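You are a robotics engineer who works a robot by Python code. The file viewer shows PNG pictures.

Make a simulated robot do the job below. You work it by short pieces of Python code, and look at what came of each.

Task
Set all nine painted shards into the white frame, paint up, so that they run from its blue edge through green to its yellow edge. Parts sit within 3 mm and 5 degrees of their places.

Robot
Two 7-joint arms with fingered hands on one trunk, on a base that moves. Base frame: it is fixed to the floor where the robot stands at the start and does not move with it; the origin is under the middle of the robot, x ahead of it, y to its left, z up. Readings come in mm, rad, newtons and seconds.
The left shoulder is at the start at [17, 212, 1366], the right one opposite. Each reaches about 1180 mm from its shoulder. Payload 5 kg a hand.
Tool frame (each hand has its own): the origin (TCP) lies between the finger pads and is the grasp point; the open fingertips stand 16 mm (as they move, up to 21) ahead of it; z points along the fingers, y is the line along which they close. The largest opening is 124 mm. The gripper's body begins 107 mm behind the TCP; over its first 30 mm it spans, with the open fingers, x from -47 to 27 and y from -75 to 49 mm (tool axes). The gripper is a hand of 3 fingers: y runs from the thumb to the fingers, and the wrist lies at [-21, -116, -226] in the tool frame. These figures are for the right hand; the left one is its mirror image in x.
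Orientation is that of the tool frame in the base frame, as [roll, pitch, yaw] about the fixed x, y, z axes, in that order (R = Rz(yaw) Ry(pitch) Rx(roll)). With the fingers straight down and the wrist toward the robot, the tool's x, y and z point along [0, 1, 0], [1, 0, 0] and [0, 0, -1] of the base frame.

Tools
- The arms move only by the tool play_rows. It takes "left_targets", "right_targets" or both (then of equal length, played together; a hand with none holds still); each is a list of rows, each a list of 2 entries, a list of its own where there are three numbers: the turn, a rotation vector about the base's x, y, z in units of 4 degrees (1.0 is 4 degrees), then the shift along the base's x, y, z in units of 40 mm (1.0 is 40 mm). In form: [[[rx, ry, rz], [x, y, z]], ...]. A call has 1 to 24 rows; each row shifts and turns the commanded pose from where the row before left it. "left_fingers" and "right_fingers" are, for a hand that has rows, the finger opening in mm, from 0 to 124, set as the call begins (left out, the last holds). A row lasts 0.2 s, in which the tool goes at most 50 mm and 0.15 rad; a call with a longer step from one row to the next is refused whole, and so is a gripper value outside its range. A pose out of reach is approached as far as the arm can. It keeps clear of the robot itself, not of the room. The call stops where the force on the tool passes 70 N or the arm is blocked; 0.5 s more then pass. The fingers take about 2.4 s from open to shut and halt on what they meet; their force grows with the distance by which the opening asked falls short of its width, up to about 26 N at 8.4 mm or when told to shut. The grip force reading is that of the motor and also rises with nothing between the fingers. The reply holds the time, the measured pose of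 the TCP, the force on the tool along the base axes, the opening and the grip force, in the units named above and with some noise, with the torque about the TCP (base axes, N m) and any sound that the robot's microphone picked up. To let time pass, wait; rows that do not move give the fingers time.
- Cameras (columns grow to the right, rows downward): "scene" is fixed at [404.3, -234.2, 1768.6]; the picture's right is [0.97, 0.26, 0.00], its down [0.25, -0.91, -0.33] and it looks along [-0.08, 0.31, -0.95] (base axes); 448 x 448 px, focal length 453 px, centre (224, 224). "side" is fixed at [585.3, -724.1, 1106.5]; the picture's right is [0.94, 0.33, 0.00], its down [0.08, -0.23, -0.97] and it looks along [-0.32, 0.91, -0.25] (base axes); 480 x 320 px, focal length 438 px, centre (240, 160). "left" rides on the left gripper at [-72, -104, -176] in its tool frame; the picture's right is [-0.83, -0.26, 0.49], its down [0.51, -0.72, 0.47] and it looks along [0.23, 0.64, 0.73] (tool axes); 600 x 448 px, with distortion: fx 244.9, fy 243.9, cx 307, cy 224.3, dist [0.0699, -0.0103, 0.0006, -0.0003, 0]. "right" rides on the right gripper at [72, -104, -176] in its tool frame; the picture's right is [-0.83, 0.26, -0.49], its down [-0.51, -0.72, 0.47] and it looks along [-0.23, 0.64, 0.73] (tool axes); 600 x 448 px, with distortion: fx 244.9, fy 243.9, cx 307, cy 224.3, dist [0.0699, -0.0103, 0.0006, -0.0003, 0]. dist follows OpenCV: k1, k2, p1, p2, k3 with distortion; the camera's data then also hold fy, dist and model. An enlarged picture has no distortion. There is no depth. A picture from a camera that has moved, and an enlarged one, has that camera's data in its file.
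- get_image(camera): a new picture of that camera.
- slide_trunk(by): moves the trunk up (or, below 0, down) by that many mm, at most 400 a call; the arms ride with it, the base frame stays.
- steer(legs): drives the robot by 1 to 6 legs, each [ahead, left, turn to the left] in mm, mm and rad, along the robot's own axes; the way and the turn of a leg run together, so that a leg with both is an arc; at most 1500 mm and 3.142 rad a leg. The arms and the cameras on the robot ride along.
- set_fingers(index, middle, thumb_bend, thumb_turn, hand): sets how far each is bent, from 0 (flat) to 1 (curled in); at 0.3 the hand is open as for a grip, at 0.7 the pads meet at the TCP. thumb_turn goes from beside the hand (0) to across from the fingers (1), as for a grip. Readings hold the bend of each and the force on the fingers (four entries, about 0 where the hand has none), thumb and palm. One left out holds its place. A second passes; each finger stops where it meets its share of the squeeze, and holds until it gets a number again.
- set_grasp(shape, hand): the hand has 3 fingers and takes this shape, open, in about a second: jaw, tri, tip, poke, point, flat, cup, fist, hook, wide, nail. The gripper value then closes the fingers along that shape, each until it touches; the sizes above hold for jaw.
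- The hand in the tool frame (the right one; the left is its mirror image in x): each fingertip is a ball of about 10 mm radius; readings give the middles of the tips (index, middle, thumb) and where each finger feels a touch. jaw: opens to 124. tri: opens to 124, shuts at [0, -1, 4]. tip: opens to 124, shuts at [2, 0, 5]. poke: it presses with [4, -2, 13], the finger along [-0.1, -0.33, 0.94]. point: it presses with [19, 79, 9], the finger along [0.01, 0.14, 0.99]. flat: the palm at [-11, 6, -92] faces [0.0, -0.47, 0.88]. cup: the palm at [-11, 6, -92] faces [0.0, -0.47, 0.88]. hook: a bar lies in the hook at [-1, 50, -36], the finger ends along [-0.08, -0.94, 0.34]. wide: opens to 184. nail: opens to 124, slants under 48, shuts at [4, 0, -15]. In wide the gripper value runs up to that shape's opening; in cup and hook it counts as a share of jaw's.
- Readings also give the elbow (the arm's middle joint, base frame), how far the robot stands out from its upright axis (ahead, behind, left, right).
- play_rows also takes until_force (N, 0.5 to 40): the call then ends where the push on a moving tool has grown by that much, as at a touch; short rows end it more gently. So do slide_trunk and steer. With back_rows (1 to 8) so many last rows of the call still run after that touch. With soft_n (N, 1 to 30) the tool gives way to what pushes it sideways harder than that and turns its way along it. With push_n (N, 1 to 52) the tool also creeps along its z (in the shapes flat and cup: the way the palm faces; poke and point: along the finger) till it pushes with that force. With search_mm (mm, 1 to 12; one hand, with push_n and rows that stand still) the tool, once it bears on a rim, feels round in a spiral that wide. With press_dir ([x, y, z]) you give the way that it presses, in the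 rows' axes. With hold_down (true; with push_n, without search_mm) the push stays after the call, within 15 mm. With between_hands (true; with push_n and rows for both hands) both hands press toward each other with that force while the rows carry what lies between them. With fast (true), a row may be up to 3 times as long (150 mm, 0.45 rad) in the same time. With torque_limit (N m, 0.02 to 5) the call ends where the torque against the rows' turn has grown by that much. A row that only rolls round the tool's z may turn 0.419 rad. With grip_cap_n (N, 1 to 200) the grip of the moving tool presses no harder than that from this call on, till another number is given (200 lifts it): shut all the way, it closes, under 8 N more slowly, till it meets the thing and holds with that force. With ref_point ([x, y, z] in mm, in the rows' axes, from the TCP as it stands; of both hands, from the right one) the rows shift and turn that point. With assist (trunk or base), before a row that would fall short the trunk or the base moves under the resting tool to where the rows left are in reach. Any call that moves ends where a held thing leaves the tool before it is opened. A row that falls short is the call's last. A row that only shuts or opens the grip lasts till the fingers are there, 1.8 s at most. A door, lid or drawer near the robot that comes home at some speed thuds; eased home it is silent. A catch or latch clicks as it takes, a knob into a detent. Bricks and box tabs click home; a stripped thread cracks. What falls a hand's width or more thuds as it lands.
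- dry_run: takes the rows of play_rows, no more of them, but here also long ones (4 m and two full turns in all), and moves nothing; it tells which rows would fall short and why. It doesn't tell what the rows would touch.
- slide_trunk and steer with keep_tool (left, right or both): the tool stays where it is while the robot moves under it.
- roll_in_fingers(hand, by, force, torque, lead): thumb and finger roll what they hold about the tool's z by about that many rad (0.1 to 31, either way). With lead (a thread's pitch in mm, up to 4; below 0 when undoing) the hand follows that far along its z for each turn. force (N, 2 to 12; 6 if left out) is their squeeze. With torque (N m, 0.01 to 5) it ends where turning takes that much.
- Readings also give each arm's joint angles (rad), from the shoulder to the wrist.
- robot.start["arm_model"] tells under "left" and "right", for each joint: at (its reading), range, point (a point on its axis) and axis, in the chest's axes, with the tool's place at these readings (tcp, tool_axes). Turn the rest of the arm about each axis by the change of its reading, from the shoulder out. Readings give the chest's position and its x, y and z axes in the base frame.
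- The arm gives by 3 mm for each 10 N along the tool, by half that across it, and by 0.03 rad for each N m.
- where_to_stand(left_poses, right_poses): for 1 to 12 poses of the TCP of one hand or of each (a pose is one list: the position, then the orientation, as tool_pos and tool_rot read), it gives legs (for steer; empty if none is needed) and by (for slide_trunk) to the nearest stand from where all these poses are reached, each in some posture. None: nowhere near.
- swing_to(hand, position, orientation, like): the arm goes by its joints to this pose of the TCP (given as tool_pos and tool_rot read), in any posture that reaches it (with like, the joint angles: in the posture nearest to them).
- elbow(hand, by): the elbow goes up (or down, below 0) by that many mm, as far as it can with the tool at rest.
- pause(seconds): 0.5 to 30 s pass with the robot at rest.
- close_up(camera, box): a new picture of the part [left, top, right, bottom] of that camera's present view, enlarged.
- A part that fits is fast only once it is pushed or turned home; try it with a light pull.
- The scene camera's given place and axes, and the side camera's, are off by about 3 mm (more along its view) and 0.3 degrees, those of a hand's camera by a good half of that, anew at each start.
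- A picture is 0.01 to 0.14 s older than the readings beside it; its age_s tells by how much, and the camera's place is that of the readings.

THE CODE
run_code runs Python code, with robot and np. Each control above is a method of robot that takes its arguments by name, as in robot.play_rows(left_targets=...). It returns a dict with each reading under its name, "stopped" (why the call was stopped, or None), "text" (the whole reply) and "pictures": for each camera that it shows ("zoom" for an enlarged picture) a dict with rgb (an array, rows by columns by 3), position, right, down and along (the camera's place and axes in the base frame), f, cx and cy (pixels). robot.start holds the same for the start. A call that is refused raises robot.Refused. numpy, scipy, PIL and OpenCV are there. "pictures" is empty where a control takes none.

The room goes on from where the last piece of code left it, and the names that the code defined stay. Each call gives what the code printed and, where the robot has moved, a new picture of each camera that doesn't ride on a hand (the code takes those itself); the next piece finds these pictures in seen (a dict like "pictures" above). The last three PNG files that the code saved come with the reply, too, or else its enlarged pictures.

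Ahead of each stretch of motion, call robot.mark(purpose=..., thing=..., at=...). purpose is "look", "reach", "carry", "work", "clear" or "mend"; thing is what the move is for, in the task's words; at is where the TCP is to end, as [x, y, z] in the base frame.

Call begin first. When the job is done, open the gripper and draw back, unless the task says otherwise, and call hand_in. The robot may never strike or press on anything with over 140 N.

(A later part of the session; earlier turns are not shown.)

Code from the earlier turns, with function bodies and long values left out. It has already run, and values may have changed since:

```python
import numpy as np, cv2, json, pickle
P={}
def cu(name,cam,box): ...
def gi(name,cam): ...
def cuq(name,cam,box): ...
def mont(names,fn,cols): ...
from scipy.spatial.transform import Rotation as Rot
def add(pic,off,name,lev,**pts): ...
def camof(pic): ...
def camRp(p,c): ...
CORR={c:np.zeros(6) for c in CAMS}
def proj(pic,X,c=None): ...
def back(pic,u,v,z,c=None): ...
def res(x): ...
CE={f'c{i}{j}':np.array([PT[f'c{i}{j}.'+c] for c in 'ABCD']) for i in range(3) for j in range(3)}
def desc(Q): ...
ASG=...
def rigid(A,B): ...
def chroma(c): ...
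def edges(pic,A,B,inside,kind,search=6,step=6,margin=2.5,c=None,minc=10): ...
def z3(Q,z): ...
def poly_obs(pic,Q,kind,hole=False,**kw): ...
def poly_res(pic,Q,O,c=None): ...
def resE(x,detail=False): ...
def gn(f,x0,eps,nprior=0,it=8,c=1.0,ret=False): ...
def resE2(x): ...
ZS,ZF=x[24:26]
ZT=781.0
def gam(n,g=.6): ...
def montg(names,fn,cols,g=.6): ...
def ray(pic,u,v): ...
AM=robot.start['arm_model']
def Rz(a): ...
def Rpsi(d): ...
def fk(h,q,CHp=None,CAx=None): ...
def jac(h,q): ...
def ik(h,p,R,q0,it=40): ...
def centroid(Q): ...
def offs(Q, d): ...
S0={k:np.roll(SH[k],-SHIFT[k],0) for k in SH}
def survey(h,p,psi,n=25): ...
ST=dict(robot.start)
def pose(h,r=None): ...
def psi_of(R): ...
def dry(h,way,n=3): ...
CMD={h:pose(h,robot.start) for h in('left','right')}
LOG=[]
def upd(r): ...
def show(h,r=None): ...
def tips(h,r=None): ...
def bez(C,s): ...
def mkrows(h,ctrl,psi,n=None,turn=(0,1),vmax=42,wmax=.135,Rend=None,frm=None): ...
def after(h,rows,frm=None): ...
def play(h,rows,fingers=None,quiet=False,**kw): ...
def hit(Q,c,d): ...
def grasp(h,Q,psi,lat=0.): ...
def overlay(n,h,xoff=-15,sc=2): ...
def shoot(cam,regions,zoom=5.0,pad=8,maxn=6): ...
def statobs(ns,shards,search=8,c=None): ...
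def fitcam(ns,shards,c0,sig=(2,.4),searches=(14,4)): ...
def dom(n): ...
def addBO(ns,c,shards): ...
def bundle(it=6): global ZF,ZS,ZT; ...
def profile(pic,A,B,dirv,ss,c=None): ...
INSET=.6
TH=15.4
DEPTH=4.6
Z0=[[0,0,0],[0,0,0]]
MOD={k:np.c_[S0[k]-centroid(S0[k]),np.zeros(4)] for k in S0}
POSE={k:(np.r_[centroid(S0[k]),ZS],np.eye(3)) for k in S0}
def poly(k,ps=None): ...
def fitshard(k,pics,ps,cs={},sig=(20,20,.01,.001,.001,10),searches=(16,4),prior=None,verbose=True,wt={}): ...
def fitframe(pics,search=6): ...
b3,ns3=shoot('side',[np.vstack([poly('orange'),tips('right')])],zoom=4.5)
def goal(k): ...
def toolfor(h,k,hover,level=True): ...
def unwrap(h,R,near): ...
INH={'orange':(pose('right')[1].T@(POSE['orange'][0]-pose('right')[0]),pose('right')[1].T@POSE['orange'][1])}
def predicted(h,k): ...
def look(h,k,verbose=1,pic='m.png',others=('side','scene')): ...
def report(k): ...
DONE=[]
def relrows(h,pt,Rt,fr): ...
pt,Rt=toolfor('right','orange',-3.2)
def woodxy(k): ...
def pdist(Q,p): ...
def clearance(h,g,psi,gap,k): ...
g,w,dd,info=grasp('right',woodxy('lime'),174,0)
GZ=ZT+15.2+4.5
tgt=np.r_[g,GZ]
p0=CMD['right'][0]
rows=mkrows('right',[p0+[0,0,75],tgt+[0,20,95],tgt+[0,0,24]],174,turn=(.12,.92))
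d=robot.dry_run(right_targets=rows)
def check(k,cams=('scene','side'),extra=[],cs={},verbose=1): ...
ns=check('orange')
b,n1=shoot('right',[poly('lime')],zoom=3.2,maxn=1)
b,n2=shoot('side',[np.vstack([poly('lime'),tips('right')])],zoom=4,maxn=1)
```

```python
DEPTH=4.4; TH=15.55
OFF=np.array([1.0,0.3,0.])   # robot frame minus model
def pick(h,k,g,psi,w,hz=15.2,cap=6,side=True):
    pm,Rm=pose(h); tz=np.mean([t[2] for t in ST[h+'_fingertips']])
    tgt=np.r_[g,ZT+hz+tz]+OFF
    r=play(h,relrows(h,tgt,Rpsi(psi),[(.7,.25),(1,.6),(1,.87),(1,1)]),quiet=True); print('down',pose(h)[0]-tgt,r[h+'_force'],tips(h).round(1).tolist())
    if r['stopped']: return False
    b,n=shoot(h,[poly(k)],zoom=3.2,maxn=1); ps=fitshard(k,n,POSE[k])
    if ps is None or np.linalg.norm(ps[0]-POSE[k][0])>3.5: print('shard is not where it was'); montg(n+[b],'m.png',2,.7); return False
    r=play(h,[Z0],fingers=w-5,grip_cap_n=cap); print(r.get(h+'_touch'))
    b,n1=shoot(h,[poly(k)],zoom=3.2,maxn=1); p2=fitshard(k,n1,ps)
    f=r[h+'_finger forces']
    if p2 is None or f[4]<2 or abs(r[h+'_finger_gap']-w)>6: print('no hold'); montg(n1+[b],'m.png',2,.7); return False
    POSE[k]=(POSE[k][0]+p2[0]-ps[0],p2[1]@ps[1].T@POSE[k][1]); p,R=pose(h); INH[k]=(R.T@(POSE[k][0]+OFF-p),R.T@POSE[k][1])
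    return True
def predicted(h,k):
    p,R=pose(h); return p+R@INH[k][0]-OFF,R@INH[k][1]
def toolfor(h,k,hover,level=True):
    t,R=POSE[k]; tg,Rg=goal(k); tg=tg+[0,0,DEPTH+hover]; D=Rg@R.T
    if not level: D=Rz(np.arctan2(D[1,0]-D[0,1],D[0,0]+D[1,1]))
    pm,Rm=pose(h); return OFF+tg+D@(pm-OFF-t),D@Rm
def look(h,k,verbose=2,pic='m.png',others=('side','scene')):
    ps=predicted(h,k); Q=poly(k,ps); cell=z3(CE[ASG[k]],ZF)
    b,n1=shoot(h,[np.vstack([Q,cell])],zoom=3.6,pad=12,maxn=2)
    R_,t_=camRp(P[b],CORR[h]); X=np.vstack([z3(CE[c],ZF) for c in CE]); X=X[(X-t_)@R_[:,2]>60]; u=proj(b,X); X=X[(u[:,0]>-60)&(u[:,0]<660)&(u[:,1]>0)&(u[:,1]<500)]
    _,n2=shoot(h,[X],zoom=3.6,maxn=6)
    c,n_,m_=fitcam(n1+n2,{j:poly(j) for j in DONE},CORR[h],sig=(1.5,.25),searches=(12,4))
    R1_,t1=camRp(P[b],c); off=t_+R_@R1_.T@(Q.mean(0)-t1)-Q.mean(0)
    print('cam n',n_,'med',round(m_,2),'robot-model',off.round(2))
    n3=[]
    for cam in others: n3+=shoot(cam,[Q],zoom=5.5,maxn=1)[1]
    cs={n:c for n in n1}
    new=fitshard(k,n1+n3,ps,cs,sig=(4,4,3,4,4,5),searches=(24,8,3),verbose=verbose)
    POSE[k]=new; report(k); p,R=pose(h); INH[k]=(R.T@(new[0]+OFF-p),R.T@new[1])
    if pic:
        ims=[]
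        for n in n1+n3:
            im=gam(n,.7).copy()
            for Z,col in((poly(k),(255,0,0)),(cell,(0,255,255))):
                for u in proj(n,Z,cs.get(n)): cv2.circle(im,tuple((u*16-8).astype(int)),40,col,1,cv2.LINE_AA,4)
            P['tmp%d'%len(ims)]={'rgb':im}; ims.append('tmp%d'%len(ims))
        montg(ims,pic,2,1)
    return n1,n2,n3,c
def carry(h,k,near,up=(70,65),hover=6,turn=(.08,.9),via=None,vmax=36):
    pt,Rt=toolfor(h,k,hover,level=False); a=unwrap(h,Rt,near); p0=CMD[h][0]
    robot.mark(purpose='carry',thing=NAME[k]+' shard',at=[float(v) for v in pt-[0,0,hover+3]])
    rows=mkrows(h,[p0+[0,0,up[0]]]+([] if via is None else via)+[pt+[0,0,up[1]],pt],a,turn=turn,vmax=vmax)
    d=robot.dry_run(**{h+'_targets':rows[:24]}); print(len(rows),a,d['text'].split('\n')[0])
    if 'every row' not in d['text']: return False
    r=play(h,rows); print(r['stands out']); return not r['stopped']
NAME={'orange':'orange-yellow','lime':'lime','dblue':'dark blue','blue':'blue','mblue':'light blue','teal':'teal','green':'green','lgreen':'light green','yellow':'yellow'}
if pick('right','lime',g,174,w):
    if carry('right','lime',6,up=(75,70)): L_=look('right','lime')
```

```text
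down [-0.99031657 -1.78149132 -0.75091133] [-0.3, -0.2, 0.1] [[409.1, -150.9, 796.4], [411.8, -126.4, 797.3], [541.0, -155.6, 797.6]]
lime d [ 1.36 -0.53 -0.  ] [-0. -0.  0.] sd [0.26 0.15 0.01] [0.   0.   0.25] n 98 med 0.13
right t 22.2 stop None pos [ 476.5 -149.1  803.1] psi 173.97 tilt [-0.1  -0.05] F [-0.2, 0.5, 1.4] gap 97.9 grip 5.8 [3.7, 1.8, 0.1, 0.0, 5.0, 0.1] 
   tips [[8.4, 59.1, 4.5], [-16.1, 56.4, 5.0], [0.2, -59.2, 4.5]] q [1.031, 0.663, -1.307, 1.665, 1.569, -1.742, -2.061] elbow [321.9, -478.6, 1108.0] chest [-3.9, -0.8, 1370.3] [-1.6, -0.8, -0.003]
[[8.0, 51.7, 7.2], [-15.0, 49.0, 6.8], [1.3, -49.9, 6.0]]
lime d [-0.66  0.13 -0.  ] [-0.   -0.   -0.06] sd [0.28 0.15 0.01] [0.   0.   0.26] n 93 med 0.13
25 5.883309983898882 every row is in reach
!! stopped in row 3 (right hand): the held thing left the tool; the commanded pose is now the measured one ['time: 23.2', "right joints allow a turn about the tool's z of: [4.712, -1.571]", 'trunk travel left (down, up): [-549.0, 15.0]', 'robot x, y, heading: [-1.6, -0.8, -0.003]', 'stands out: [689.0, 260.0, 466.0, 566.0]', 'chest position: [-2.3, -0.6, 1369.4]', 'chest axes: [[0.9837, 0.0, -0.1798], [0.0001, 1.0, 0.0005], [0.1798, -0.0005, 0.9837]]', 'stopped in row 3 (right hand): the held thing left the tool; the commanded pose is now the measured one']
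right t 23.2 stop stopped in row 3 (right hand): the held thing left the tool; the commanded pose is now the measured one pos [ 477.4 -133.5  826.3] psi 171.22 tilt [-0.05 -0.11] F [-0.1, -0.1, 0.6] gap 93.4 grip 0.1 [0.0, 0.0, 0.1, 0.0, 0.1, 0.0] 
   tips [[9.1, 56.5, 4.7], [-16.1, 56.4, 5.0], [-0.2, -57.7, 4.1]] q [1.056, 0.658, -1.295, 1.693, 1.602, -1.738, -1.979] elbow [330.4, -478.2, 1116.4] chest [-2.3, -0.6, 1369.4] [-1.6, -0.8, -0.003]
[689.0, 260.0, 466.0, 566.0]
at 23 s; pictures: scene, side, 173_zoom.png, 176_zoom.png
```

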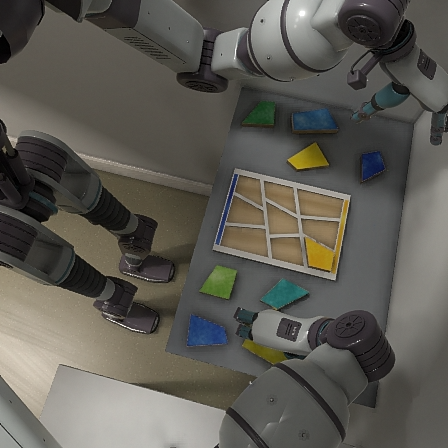

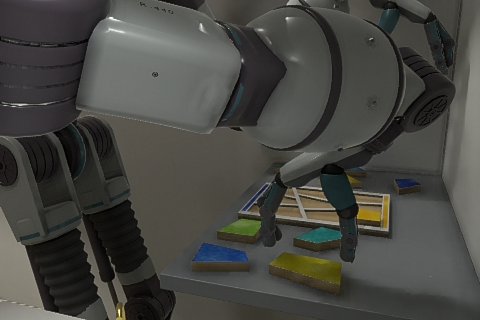

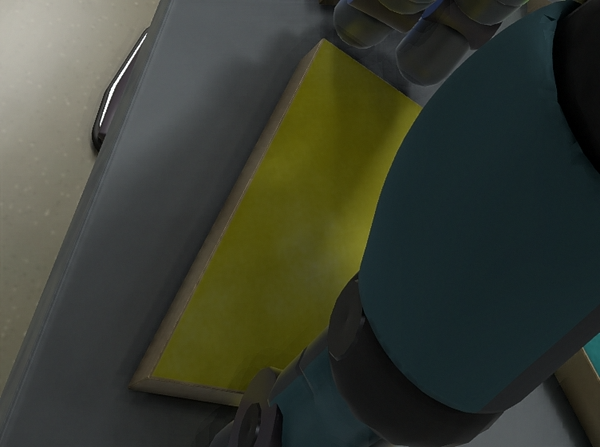

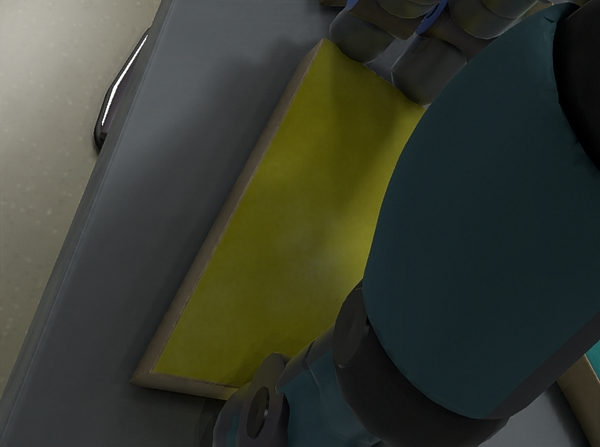

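```python
b,n1=shoot('right',[poly('lime')],zoom=3.0,maxn=1); b,n2=shoot('side',[poly('lime')],zoom=4.5,maxn=1); b,n3=shoot('scene',[poly('lime')],zoom=5,maxn=1)
old=POSE['lime']; ps=fitshard('lime',n2+n3,(np.r_[old[0][:2],ZS],np.eye(3)),searches=(40,20,8,3),verbose=2); fitshard('lime',n1,ps,verbose=2)
montg(n1+n2+n3,'m.png',2,.7)
for k in('blue','teal'): fitshard(k,shoot('scene',[poly(k)],maxn=1)[1]+shoot('side',[poly(k)],maxn=1)[1],POSE[k],searches=(8,3))
print(LOG[-1]['text'])
```

```text
lime d [ 4.94  2.14 -0.  ] [-0.   -0.   -2.27] sd [0.25 0.21 0.01] [0.   0.   0.38] n 165 med 0.2
    sd_51_0 [(0, 55, 0.2), (1, 14, 0.2), (2, 43, 0.3), (3, 16, 0.1)]
    sc_52_0 [(0, 31, 0.0), (1, 6, -0.2)]
lime d [1.71 0.78 0.  ] [0.   0.   0.02] sd [0.2  0.14 0.01] [0.   0.   0.25] n 137 med 0.16
    R50_0 [(0, 58, -0.1), (1, 21, -0.2), (2, 34, -0.2), (3, 24, -0.2)]
blue d [0.01 0.01 0.  ] [-0.   -0.    0.02] sd [0.19 0.17 0.01] [0.   0.   0.35] n 209 med 0.07
teal d [-0.   -0.01  0.  ] [-0.   -0.    0.05] sd [0.3  0.23 0.01] [0.   0.   0.42] n 173 med 0.29
time: 23.2
left_tool_pos: [592.9, 265.5, 1060.0]
left_tool_rot: [-3.141, 0.0, 1.571]
left_force: [-0.4, -0.4, -0.3]
left_torque: [-0.04, -0.05, 0.02]
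left_finger_gap: 123.8
left_finger_force: 0.0
left_shape: jaw
left_bend: [0.3, 0.3, 0.3, 0.97]
left_finger forces: [0.0, 0.0, 0.0, 0.1, 0.0, 0.0]
left_fingertips: [[-8.8, 71.4, 3.8], [16.6, 71.1, 5.5], [-0.2, -72.2, 2.0]]
left_joint angles: [0.515, 0.375, -0.031, 2.224, 0.363, -1.859, 0.26]
left_elbow: [196.2, 385.4, 958.9]
right_tool_pos: [477.4, -133.5, 826.3]
right_tool_rot: [3.141, -0.002, -1.724]
right_force: [-0.1, -0.1, 0.6]
right_torque: [0.03, -0.02, 0.01]
right_finger_gap: 93.4
right_finger_force: 0.1
right_shape: jaw
right_bend: [0.4, 0.39, 0.4, 0.99]
right_finger forces: [0.0, 0.0, 0.1, 0.0, 0.1, 0.0]
right_fingertips: [[9.1, 56.5, 4.7], [-16.1, 56.4, 5.0], [-0.2, -57.7, 4.1]]
right_joint angles: [1.056, 0.658, -1.295, 1.693, 1.602, -1.738, -1.979]
right_elbow: [330.4, -478.2, 1116.4]
right joints allow a turn about the tool's z of: [4.712, -1.571]
trunk travel left (down, up): [-549.0, 15.0]
robot x, y, heading: [-1.6, -0.8, -0.003]
stands out: [689.0, 260.0, 466.0, 566.0]
chest position: [-2.3, -0.6, 1369.4]
chest axes: [[0.9837, 0.0, -0.1798], [0.0001, 1.0, 0.0005], [0.1798, -0.0005, 0.9837]]
stopped in row 3 (right hand): the held thing left the tool; the commanded pose is now the measured one
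at 23 s; pictures: m.png
```

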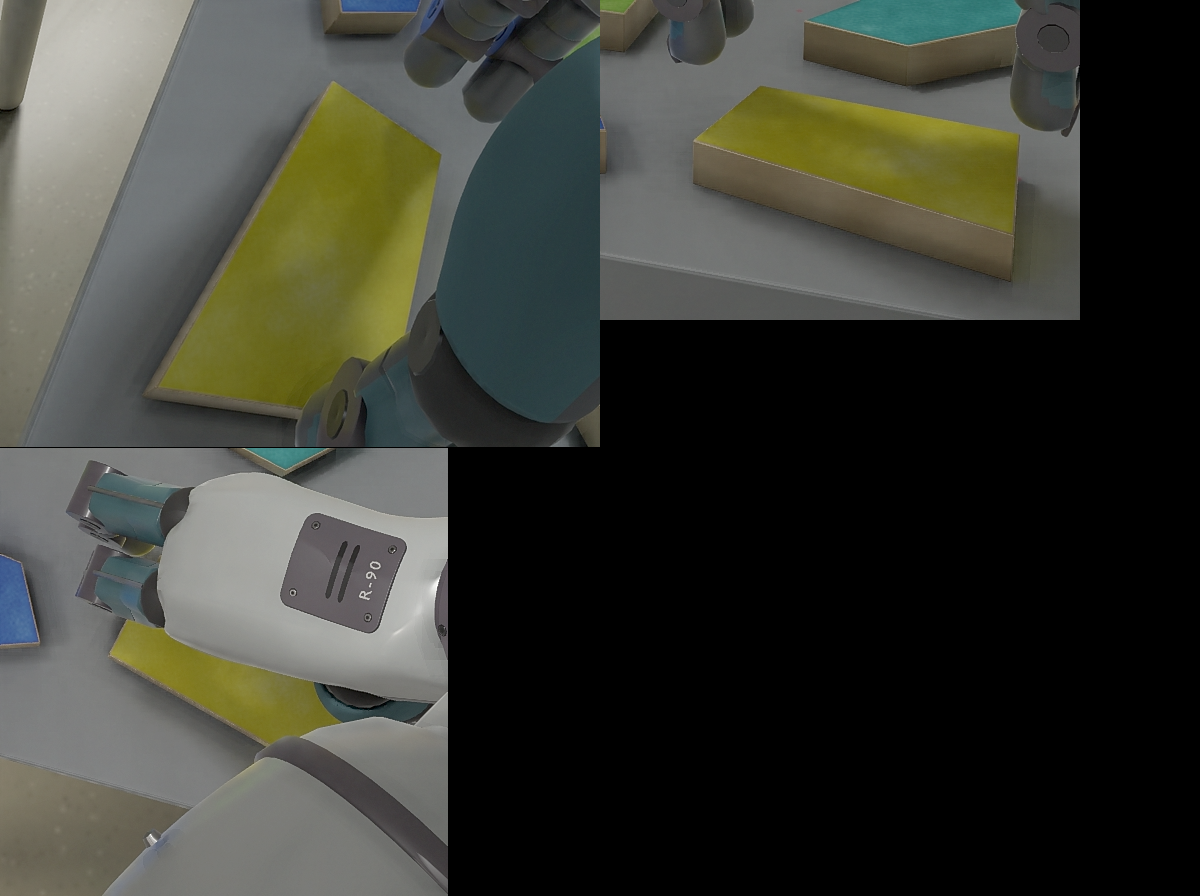

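```python
POSE['lime']=ps
OFF=np.array([1.2,0.3,-1.0])
psi=171.7; g,w,dd,info=grasp('right',woodxy('lime'),psi,0); print(g,w,dd,info)
tgt=np.r_[g,ZT+12+4.6]+OFF
robot.mark(purpose='mend',thing='lime shard',at=[float(v) for v in tgt])
rows=relrows('right',tgt+[0,0,0],Rpsi(psi),[(.3,0.02),(.7,.08),(1,.22),(1,.4),(1,.57),(1,.72),(1,.84),(1,.93),(1,1),(1,1.04)])
r=play('right',rows,fingers=w+12,until_force=2); print(tips('right').round(1))
b,n2=shoot('side',[np.vstack([poly('lime'),tips('right')])],zoom=4,maxn=1); b,n3=shoot('side',[tips('right')[2:]+[[0,0,0],[0,0,-10]]],zoom=6,maxn=1); b,n4=shoot('side',[tips('right')[:2]],zoom=6,maxn=1)
fitshard('lime',n2,POSE['lime']); montg(n2+n3+n4,'m.png',2,.6)
```

```text
[ 479.31505662 -144.65742117] 99.94539967523215 2.2 [(1, np.float64(10.7), np.float64(36.5)), (1, np.float64(35.3), np.float64(11.9)), (3, np.float64(37.3), np.float64(28.2))]
right t 25.6 stop None pos [ 480.3 -142.1  797. ] psi 171.74 tilt [-0.06 -0.17] F [0.6, -0.6, 0.4] gap 111.5 grip 0.1 [0.1, 0.1, 0.1, 0.0, 0.0, 0.1] 
   tips [[8.1, 64.7, 4.6], [-15.9, 64.8, 5.0], [0.5, -66.4, 3.2]] q [1.031, 0.653, -1.307, 1.644, 1.571, -1.721, -2.039] elbow [323.5, -474.8, 1110.3] chest [-2.2, -0.6, 1369.3] [-1.6, -0.8, -0.003]
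[[ 415.1 -140.8  792.5]
 [ 418.5 -117.1  792. ]
 [ 545.9 -152.1  793.8]]
lime d [ 0.02 -0.02 -0.  ] [-0.   -0.   -0.04] sd [0.33 0.32 0.01] [0.   0.   0.54] n 114 med 0.21
at 26 s; pictures: scene, side, m.png
```

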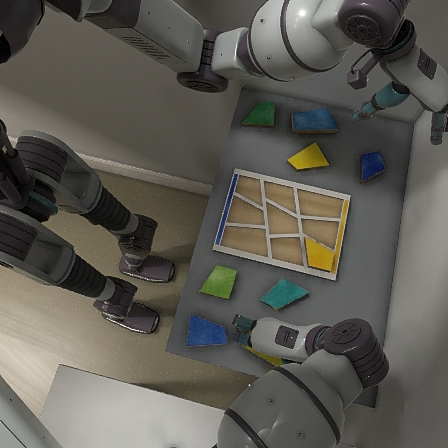

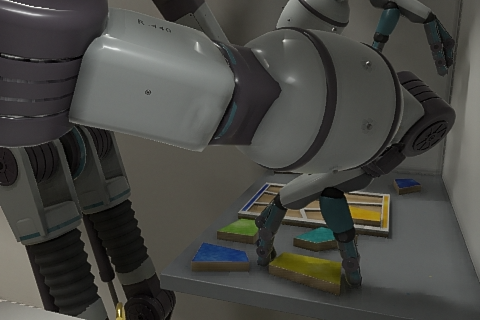

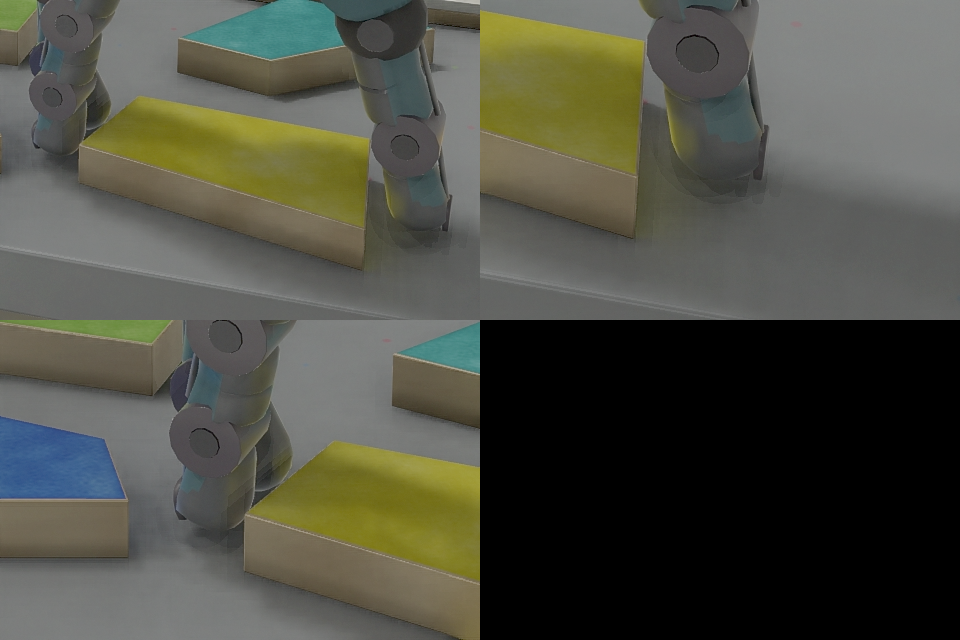

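```python
def close(h,k,w,cap=7):
    b,n=shoot(h,[poly(k)],zoom=3.2,maxn=1); ps=fitshard(k,n,POSE[k])
    if ps is None or np.linalg.norm(ps[0]-POSE[k][0])>4: print('shard is not where it was'); montg(n+[b],'m.png',2,.7); return False
    r=play(h,[Z0],fingers=w-6,grip_cap_n=cap); p,R=pose(h); tc=r.get(h+'_touch'); print('touch',tc)
    T=np.array(r[h+'_fingertips']); ok=True
    try:
        for t,c in zip(T,tc):
            if c is not None and len(c)==3:
                d=np.array(c)-t; a=np.degrees(np.arctan2(d[2],np.hypot(*d[:2]))); print('  tilt',round(a,1),'z',round((p+R@c)[2],1)); ok&=a<12
    except Exception as e: print(e)
    b,n1=shoot(h,[poly(k)],zoom=3.2,maxn=1); p2=fitshard(k,n1,ps); f=r[h+'_finger forces']
    if p2 is not None:
        POSE[k]=(POSE[k][0]+p2[0]-ps[0],p2[1]@ps[1].T@POSE[k][1]); INH[k]=(R.T@(POSE[k][0]+OFF-p),R.T@POSE[k][1])
    if p2 is None or f[4]<2 or abs(r[h+'_finger_gap']-w)>6 or not ok: print('no good hold'); montg(n1+[b],'m.png',2,.7); return False
    return True
def carry(h,k,near,up=(55,55),hover=6,turn=(.1,.92),via=None,vmax=36,wmax=.145):
    pt,Rt=toolfor(h,k,hover,level=False); a=unwrap(h,Rt,near); p0=CMD[h][0]
    robot.mark(purpose='carry',thing=NAME[k]+' shard',at=[float(v) for v in pt-[0,0,hover+3]])
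    pre=[[[0,0,0],[0,0,.15]],[[0,0,0],[0,0,.35]]]; frm=after(h,pre); p1=frm[0]
    rows=pre+mkrows(h,[p1+[0,0,up[0]]]+([] if via is None else via)+[pt+[0,0,up[1]],pt],a,turn=turn,vmax=vmax,wmax=wmax,frm=frm)
    d=robot.dry_run(**{h+'_targets':rows[:24]}); print(len(rows),a,d['text'].split('\n')[0])
    if 'every row' not in d['text']: return False
    r=play(h,rows); print(r['stands out']); return not r['stopped']
if close('right','lime',w):
    if carry('right','lime',6,turn=(0,.96),wmax=.148): L_=look('right','lime')
```

```text
lime d [ 1.84 -1.26 -0.  ] [-0.   -0.    0.04] sd [0.24 0.14 0.01] [0.   0.   0.24] n 101 med 0.12
right t 26.9 stop None pos [ 480.5 -142.1  797.3] psi 171.74 tilt [-0.06 -0.17] F [-0.3, -0.3, 0.5] gap 96.5 grip 7.1 [4.7, 1.3, 0.0, 0.0, 6.2, 0.0] 
   tips [[8.6, 58.3, 4.7], [-16.0, 57.1, 4.5], [0.1, -58.7, 4.7]] q [1.031, 0.653, -1.307, 1.644, 1.571, -1.721, -2.039] elbow [325.0, -476.8, 1107.3] chest [-2.2, -0.6, 1369.3] [-1.6, -0.8, -0.003]
touch [[9.7, 49.7, 4.4], [-14.7, 47.5, 5.5], [3.0, -51.1, 2.3]]
  tilt -2.0 z 793.0
  tilt 5.9 z 791.8
  tilt -16.4 z 795.0
lime d [ 0.24 -0.27 -0.  ] [-0.   -0.    0.27] sd [0.24 0.14 0.01] [0.   0.   0.24] n 99 med 0.1
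24 5.596711094583902 every row is in reach
right t 32.1 stop None pos [522.8 195.4 815.5] psi 5.57 tilt [0.13 0.19] F [-0.3, -0.7, 0.3] gap 97.0 grip 7.1 [4.6, 1.3, 0.0, 0.0, 5.8, 0.1] 
   tips [[9.5, 57.7, 4.7], [-16.1, 56.3, 5.4], [0.1, -58.7, 4.7]] q [0.583, 0.089, -1.056, 1.787, -0.136, -1.534, 0.969] elbow [220.2, -223.9, 933.6] chest [-2.4, -0.9, 1369.6] [-1.6, -0.8, -0.003]
[689.0, 260.0, 466.0, 305.0]
cam n 817 med 0.12 robot-model [-0.14  1.39  0.26]
lime d [ 0.65 -0.75 -0.07] [-0.37  0.32  0.05] sd [0.21 0.14 0.18] [0.39 0.33 0.24] n 242 med 0.19
    R62_0 [(0, 59, 0.2), (1, 21, 0.1), (3, 16, 0.4)]
    sd_64_0 [(0, 38, 0.1), (1, 5, 0.2), (2, 40, -0.1), (3, 5, -0.0)]
    sc_65_0 [(1, 11, 0.4), (2, 36, 0.5), (3, 11, 0.1)]
lime off goal [ 1.73 -0.78 10.3 ] rot [-0.36  0.21  0.03] gaps [1.6, -1.02, -0.5, 1.96] underside over ribs [6.  5.5 5.8 6.3]
at 32 s; pictures: scene, side, m.png
```

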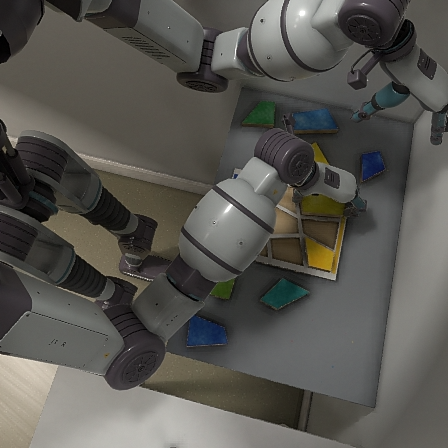

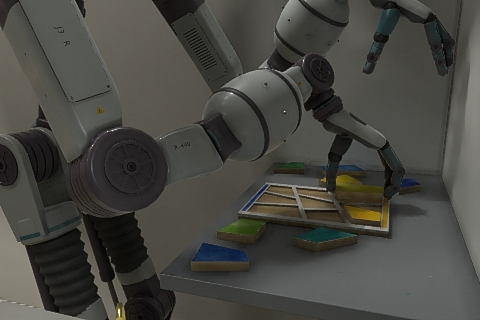

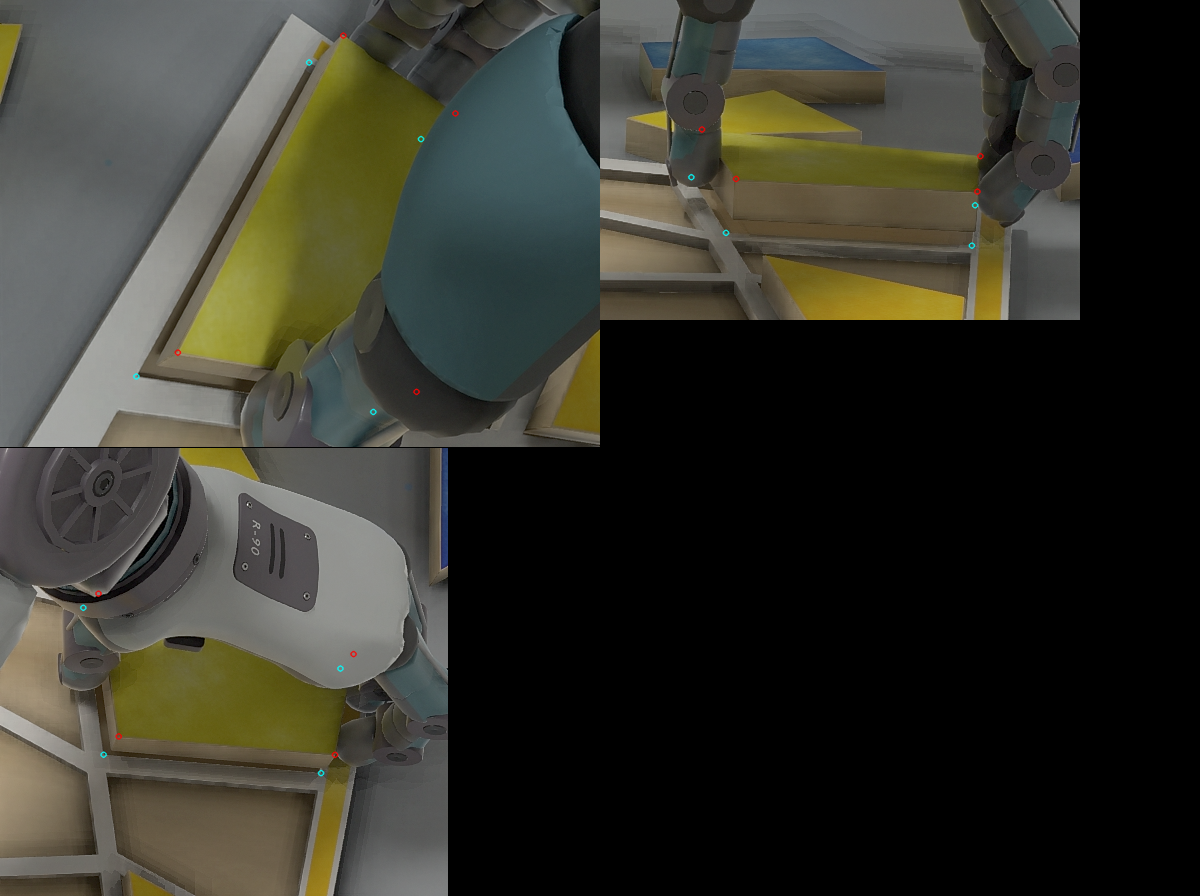

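```python
def lower(h,k,to,until=None,fr=None,level=True):
    pt,Rt=toolfor(h,k,to,level)
    rows=relrows(h,pt,Rt,fr or [(.7,.3),(1,.7),(1,1),(1,1)])
    return play(h,rows,**({} if until is None else {'until_force':until}))
def seat(h,k,mid=2.,end=-2.5,tol=.25):
    lower(h,k,mid); look(h,k,verbose=1); d,w_,gaps,und=report(k)
    if min(gaps)<-.3 or np.abs(und-mid).max()>2.5: print('not aligned'); return False
    fr=[(1,.12),(1,.45),(1,.75),(1,1)] if min(gaps)<tol else [(.8,.3),(1,.65),(1,1)]
    lower(h,k,end,until=2.5,fr=fr); look(h,k,verbose=2); return True
seat('right','lime')
```

```text
right t 33.1 stop None pos [520.7 195.8 811.8] psi 5.57 tilt [0.25 0.2 ] F [0.7, 0.4, 0.2] gap 97.0 grip 7.3 [4.6, 1.4, 0.0, 0.1, 5.8, 0.0] 
   tips [[9.5, 57.7, 4.7], [-16.1, 56.3, 5.4], [0.1, -58.7, 4.7]] q [0.576, 0.089, -1.059, 1.785, -0.143, -1.531, 0.972] elbow [219.2, -222.9, 928.6] chest [-2.5, -0.6, 1369.6] [-1.6, -0.8, -0.003]
cam n 702 med 0.12 robot-model [ 0.29  0.77 -0.31]
lime d [-0.61  0.39  0.28] [-0.02  0.05  0.05] sd [0.19 0.14 0.17] [0.37 0.29 0.23] n 252 med 0.17
lime off goal [-0.98  0.01  6.87] rot [-0.37  0.14  0.07] gaps [0.74, 1.68, 0.72, -0.34] underside over ribs [2.4 2.2 2.5 2.8]
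lime off goal [-0.98  0.01  6.87] rot [-0.37  0.14  0.07] gaps [0.74, 1.68, 0.72, -0.34] underside over ribs [2.4 2.2 2.5 2.8]
not aligned
at 33 s; pictures: scene, side, m.png
```

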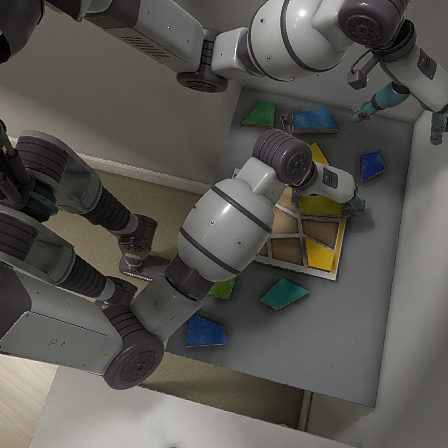

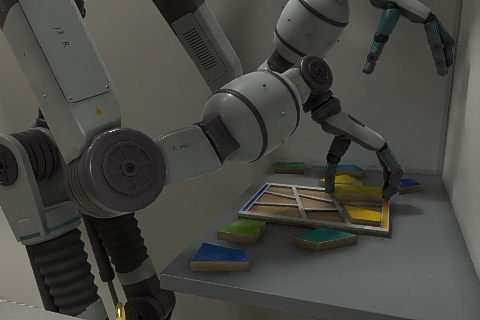

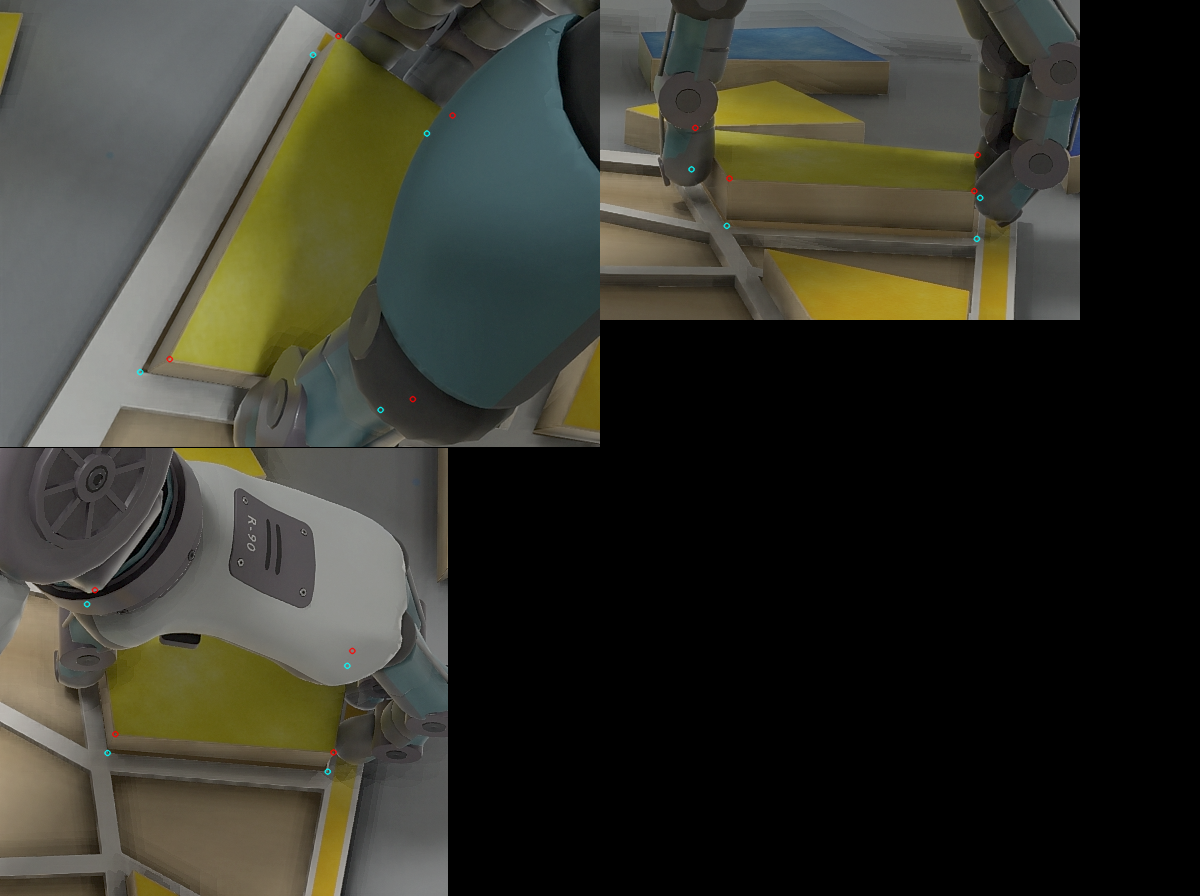

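```python
def lower(h,k,to,until=None,fr=None,level=True,gain=1.):
    pt,Rt=toolfor(h,k,to,level)
    rows=relrows(h,pt,Rt,[(a*gain,b) for a,b in (fr or [(.7,.3),(1,.7),(1,1),(1,1)])])
    return play(h,rows,**({} if until is None else {'until_force':until}))
lower('right','lime',1.0,fr=[(1,.5),(1,1),(1,1)],gain=.75); look('right','lime',1); d,w_,gaps,und=report('lime')
if min(gaps)>.1:
    lower('right','lime',-2.2,until=2.5,fr=[(1,.4),(1,.75),(1,1)],gain=.5); look('right','lime',2)
```

```text
right t 33.8 stop None pos [521.3 196.1 809.8] psi 5.68 tilt [0.02 0.69] F [-0.6, 0.1, -0.4] gap 97.0 grip 6.6 [4.6, 1.4, 0.1, 0.0, 5.8, 0.0] 
   tips [[9.5, 57.7, 4.7], [-16.1, 56.3, 5.4], [0.1, -58.7, 4.7]] q [0.574, 0.091, -1.054, 1.784, -0.138, -1.52, 0.974] elbow [218.2, -223.3, 930.3] chest [-2.4, -0.5, 1369.6] [-1.6, -0.8, -0.003]
cam n 728 med 0.12 robot-model [-0.44  0.53 -0.9 ]
lime d [-0.03 -0.14  0.29] [-0.05 -0.04 -0.07] sd [0.2  0.14 0.17] [0.38 0.31 0.23] n 251 med 0.22
lime off goal [-0.4   0.17  5.17] rot [0.08 0.33 0.11] gaps [0.42, 1.17, 0.87, 0.21] underside over ribs [1.1 0.5 0.4 0.9]
lime off goal [-0.4   0.17  5.17] rot [0.08 0.33 0.11] gaps [0.42, 1.17, 0.87, 0.21] underside over ribs [1.1 0.5 0.4 0.9]
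!! stopped in row 3 (right hand): the force on the tool changed by as much as was asked; the commanded pose now lies on the row's line, as far along as the tool got ['time: 35.1', "right joints allow a turn about the tool's z of: [1.222, -2.967]", 'trunk travel left (down, up): [-549.0, 14.0]', 'robot x, y, heading: [-1.6, -0.8, -0.003]', 'stands out: [689.0, 260.0, 466.0, 307.0]', 'chest position: [-2.6, -0.6, 1369.6]', 'chest axes: [[0.9839, 0.0, -0.1785], [0.0, 1.0, 0.0], [0.1785, 0.0, 0.9839]]', "stopped in row 3 (right hand): the force on the tool changed by as much as was asked; the commanded pose now lies on the row's line, as far along as the tool got"]
right t 35.1 stop stopped in row 3 (right hand): the force on the tool changed by as much as was asked; the commanded pose now lies on the row's line, as far along as the tool got pos [521.7 198.  807.3] psi 5.73 tilt [0.71 0.7 ] F [0.1, 1.3, 1.5] gap 96.7 grip 7.6 [4.5, 2.7, 0.0, 0.0, 6.0, 0.1] 
   tips [[9.5, 57.7, 4.7], [-16.1, 56.3, 5.4], [0.1, -58.7, 4.7]] q [0.571, 0.093, -1.058, 1.784, -0.15, -1.51, 0.979] elbow [215.7, -222.6, 928.3] chest [-2.6, -0.6, 1369.6] [-1.6, -0.8, -0.003]
cam n 726 med 0.13 robot-model [ 0.53  1.08 -1.14]
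lime d [-0.1  -1.71  0.71] [-0.23 -0.07 -0.09] sd [0.19 0.14 0.17] [0.38 0.3  0.23] n 249 med 0.16
    R74_0 [(0, 60, 0.1), (1, 21, 0.2), (3, 16, 0.2)]
    sd_76_0 [(0, 43, 0.1), (1, 6, 0.1), (2, 40, -0.0), (3, 5, -0.1)]
    sc_77_0 [(1, 11, 0.0), (2, 36, 0.3), (3, 11, 0.2)]
lime off goal [-0.11  0.36  3.36] rot [-0.14 -0.44  0.08] gaps [0.33, 0.65, 0.94, 0.75] underside over ribs [-1.5 -0.7 -0.6 -1.2]
at 35 s; pictures: scene, side, m.png
```

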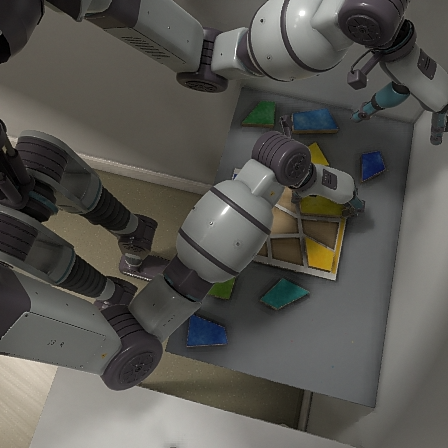

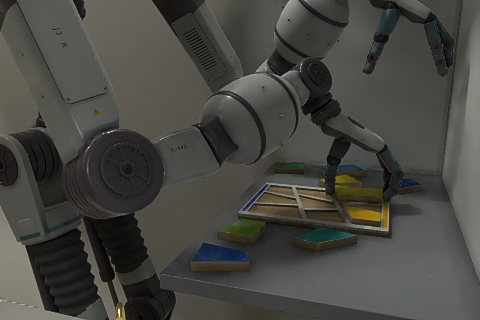

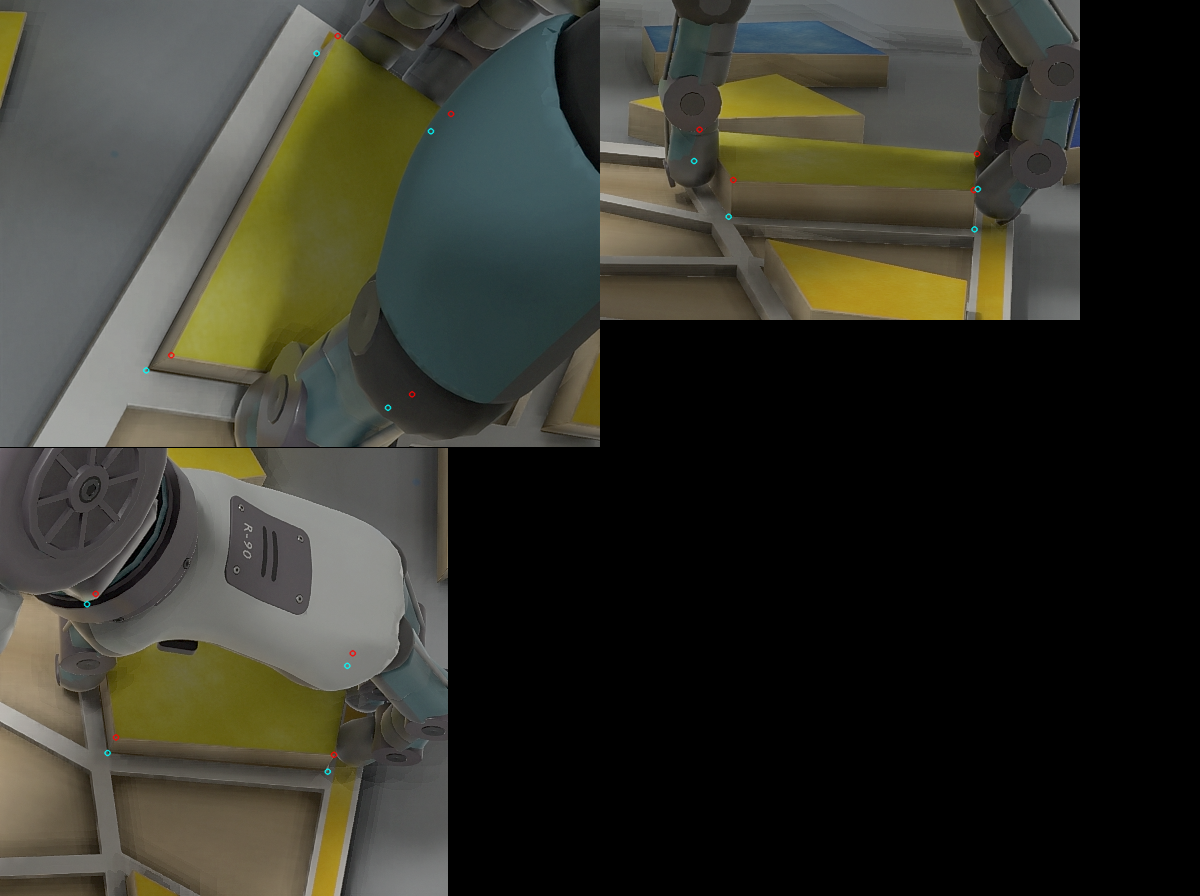

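```python
def simpath(h,q,way,W=None,lam=0.,q0=None,n=20):
    q=np.array(q,float); p,R,_,_=fk(h,q); ps=psi_of(R); out=[q.copy()]; W=np.ones(7) if W is None else W; rg=np.array(AM[h]['range'])
    if h=='right' and ps<-130: ps+=360
    for pt,a in way:
        for s in np.linspace(0,1,n+1)[1:]:
            pp=p+(np.array(pt)-p)*s; RR=Rpsi(ps+(a-ps)*s)
            for it in range(3):
                pc,Rc,_,J=jac(h,q); U,_,Vt=np.linalg.svd(RR@Rc.T); e=np.r_[pp-pc,Rot.from_matrix(U@Vt).as_rotvec()*300]
                Jp=(J*W).T@np.linalg.inv((J*W)@J.T+1*np.eye(6)); d=Jp@e
                if lam and it==0: d+=(np.eye(7)-Jp@J)@(q0-q)*lam
                q=q+d
            out.append(q.copy())
        p=np.array(pt,float); ps=a
    return np.array(out)
seq=[robot.start]+[l for l in LOG if 'right_tool_pos' in l]
for a,b in zip(seq[:-1],seq[1:]):
    pa,Ra=pose('right',a); pb,Rb=pose('right',b)
    if np.linalg.norm(pa-pb)<30: continue
    Q=simpath('right',a['right_joint angles'],[(pb,psi_of(Rb))])
    print(pb,round(psi_of(Rb)),'\n  real',np.array(b['right_joint angles']),b['right_elbow'],'\n  sim ',Q[-1].round(3),fk('right',Q[-1])[2][3].round())
```

```text
[602.1 -66.4 844.9] 15 
  real [ 0.625  0.581 -0.838  1.965  0.328 -1.288  0.686] [213.7, -451.8, 1004.0] 
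  sim  [ 0.62   0.584 -0.833  1.969  0.328 -1.279  0.686] [ 215. -453. 1001.]
[599.7 -67.7 801.2] 15 
  real [ 0.585  0.569 -0.85   1.902  0.286 -1.21   0.684] [201.0, -450.0, 990.2] 
  sim  [ 0.582  0.578 -0.852  1.909  0.285 -1.198  0.691] [ 202. -450.  992.]
[ 617.9 -147.8  823.5] 12 
  real [ 0.583  0.698 -0.778  1.925  0.396 -1.161  0.667] [189.5, -500.5, 1022.4] 
  sim  [ 0.578  0.696 -0.772  1.927  0.391 -1.164  0.663] [ 189. -499. 1022.]
[540.9  71.9 819.9] 79 
  real [ 0.857  0.51  -1.117  1.782  1.04  -1.044 -0.368] [301.9, -418.2, 1035.4] 
  sim  [ 0.882  0.525 -1.153  1.785  1.053 -1.011 -0.355] [ 306. -422. 1046.]
[ 476.5 -147.4  827.1] 174 
  real [ 1.052  0.677 -1.295  1.705  1.59  -1.758 -2.03 ] [327.3, -484.6, 1119.8] 
  sim  [ 1.075  0.683 -1.322  1.707  1.608 -1.746 -2.031] [ 329. -486. 1126.]
[ 480.3 -142.1  797. ] 172 
  real [ 1.031  0.653 -1.307  1.644  1.571 -1.721 -2.039] [323.5, -474.8, 1110.3] 
  sim  [ 1.035  0.657 -1.31   1.649  1.574 -1.716 -2.039] [ 325. -476. 1109.]
[522.8 195.4 815.5] 6 
  real [ 0.583  0.089 -1.056  1.787 -0.136 -1.534  0.969] [220.2, -223.9, 933.6] 
  sim  [ 0.537  0.063 -1.005  1.793 -0.177 -1.535  0.911] [ 203. -211.  923.]
at 35 s; pictures: none, as the robot has not moved
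```

```python
DONE.append('lime')
for psi in (139,142,145,148):
    for lat in (0,-3): 
        g,w,dd,info=grasp('right',woodxy('teal'),psi,lat); print(psi,lat,g.round(1),round(w,1),dd,[(a,float(b),float(c)) for a,b,c in info])
def release(h,k,extra=9,up=20):
    p0=CMD[h][0]; robot.mark(purpose='clear',thing=NAME[k]+' shard',at=[float(v) for v in p0+[0,0,up]])
    return play(h,[Z0,Z0,[[0,0,0],[0,0,up*.4/40]],[[0,0,0],[0,0,up*.6/40]]],fingers=min(124,ST[h+'_finger_gap']+extra),quiet=True)
def reach(h,k,g,psi,gap,up=(45,65),over=26,turn=(0,.92),via=None,vmax=42,wmax=.145):
    p0=CMD[h][0]; tgt=np.r_[g,ZT+12.5+4.5]+OFF
    rows=mkrows(h,[p0+[0,0,up[0]]]+([] if via is None else via)+[tgt+[0,0,over+up[1]],tgt+[0,0,over]],psi,turn=turn,vmax=vmax,wmax=wmax)
    d=robot.dry_run(**{h+'_targets':rows[:24]}); print(len(rows),d['text'].split('\n')[0])
    if 'every row' not in d['text']: return False
    robot.mark(purpose='reach',thing=NAME[k]+' shard',at=[float(v) for v in tgt])
    r=play(h,rows,fingers=gap); print(r['stands out'],tips(h).round(1).tolist()); return not r['stopped']
psi=144; g,w,dd,info=grasp('right',woodxy('teal'),psi,-1); print(clearance('right',g,psi,w+13,'teal'))
r=release('right','lime')
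if not r['stopped']: reach('right','teal',g,psi,w+13)
ns=check('lime')
b,n1=shoot('right',[poly('teal')],zoom=3.2,maxn=1); b,n2=shoot('side',[np.vstack([poly('teal'),tips('right')])],zoom=4,maxn=1)
fitshard('teal',n1,POSE['teal']); fitshard('teal',n2,POSE['teal'])
montg(n1+n2+ns,'m.png',2,.7)
```

```text
139 0 [481.5 -28.8] 48.9 -4.0 [(0, 41.3, 28.1), (0, 66.2, 3.3), (2, 50.8, 29.7)]
139 -3 [483.4 -26.5] 49.7 -4.0 [(0, 44.4, 25.1), (0, 69.2, 0.2), (2, 47.8, 32.8)]
142 0 [481.7 -29.1] 48.7 -2.7 [(0, 39.5, 29.9), (0, 64.2, 5.3), (2, 49.1, 31.4)]
142 -3 [483.7 -26.8] 49.5 -2.7 [(0, 42.5, 26.9), (0, 67.2, 2.3), (2, 46.1, 34.5)]
145 0 [482.  -29.4] 48.6 -1.4 [(0, 37.7, 31.8), (0, 62.2, 7.2), (2, 47.4, 33.2)]
145 -3 [483.9 -27. ] 49.5 -1.4 [(0, 40.7, 28.8), (0, 65.2, 4.2), (2, 44.3, 36.3)]
148 0 [482.2 -29.6] 48.8 -0.2 [(0, 35.8, 33.6), (0, 60.3, 9.1), (2, 45.6, 35.0)]
148 -3 [484.2 -27.3] 49.7 -0.2 [(0, 38.8, 30.6), (0, 63.3, 6.1), (2, 42.5, 38.1)]
{'i': (np.float64(58.9), 'lgreen'), 'm': (np.float64(64.3), 'orange'), 't': (np.float64(88.2), 'orange'), 'iD': (np.float64(46.6), 'lgreen'), 'mD': (np.float64(63.9), 'lgreen')}
19 every row is in reach
right t 41.5 stop None pos [484.3 -31.2 824.1] psi 143.89 tilt [ 0.39 -0.  ] F [-0.4, 0.3, 0.5] gap 61.6 grip 0.1 [0.0, 0.0, 0.1, 0.0, 0.0, 0.0] 
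   tips [[9.5, 39.6, 4.8], [-16.2, 41.2, 5.2], [0.5, -41.6, 3.7]] q [1.007, 0.572, -1.243, 1.688, 1.595, -1.485, -1.532] elbow [333.9, -440.2, 1087.2] chest [-2.5, -0.8, 1369.7] [-1.6, -0.8, -0.003]
[689.0, 260.0, 466.0, 531.0] [[446.7, -15.5, 819.0], [460.6, 6.2, 818.7], [517.6, -56.1, 820.6]]
lime d [-0.46  0.34 -3.22] [-0.02  0.53 -0.12] sd [0.25 0.29 0.37] [0.48 0.61 0.46] n 178 med 0.06
lime off goal [-0.57  0.7   0.13] rot [-0.16  0.09 -0.04] gaps [0.01, 1.19, 1.46, 0.31] underside over ribs [-4.2 -4.4 -4.3 -4.1]
teal d [ 2.21 -0.96 -0.  ] [-0.   -0.    0.05] sd [0.28 0.29 0.01] [0.   0.   0.64] n 79 med 0.34
teal d [ 0.11  0.16 -0.  ] [-0.   -0.    0.14] sd [0.78 0.65 0.01] [0.  0.  1.1] n 68 med 0.19
at 41 s; pictures: scene, side, m.png
```

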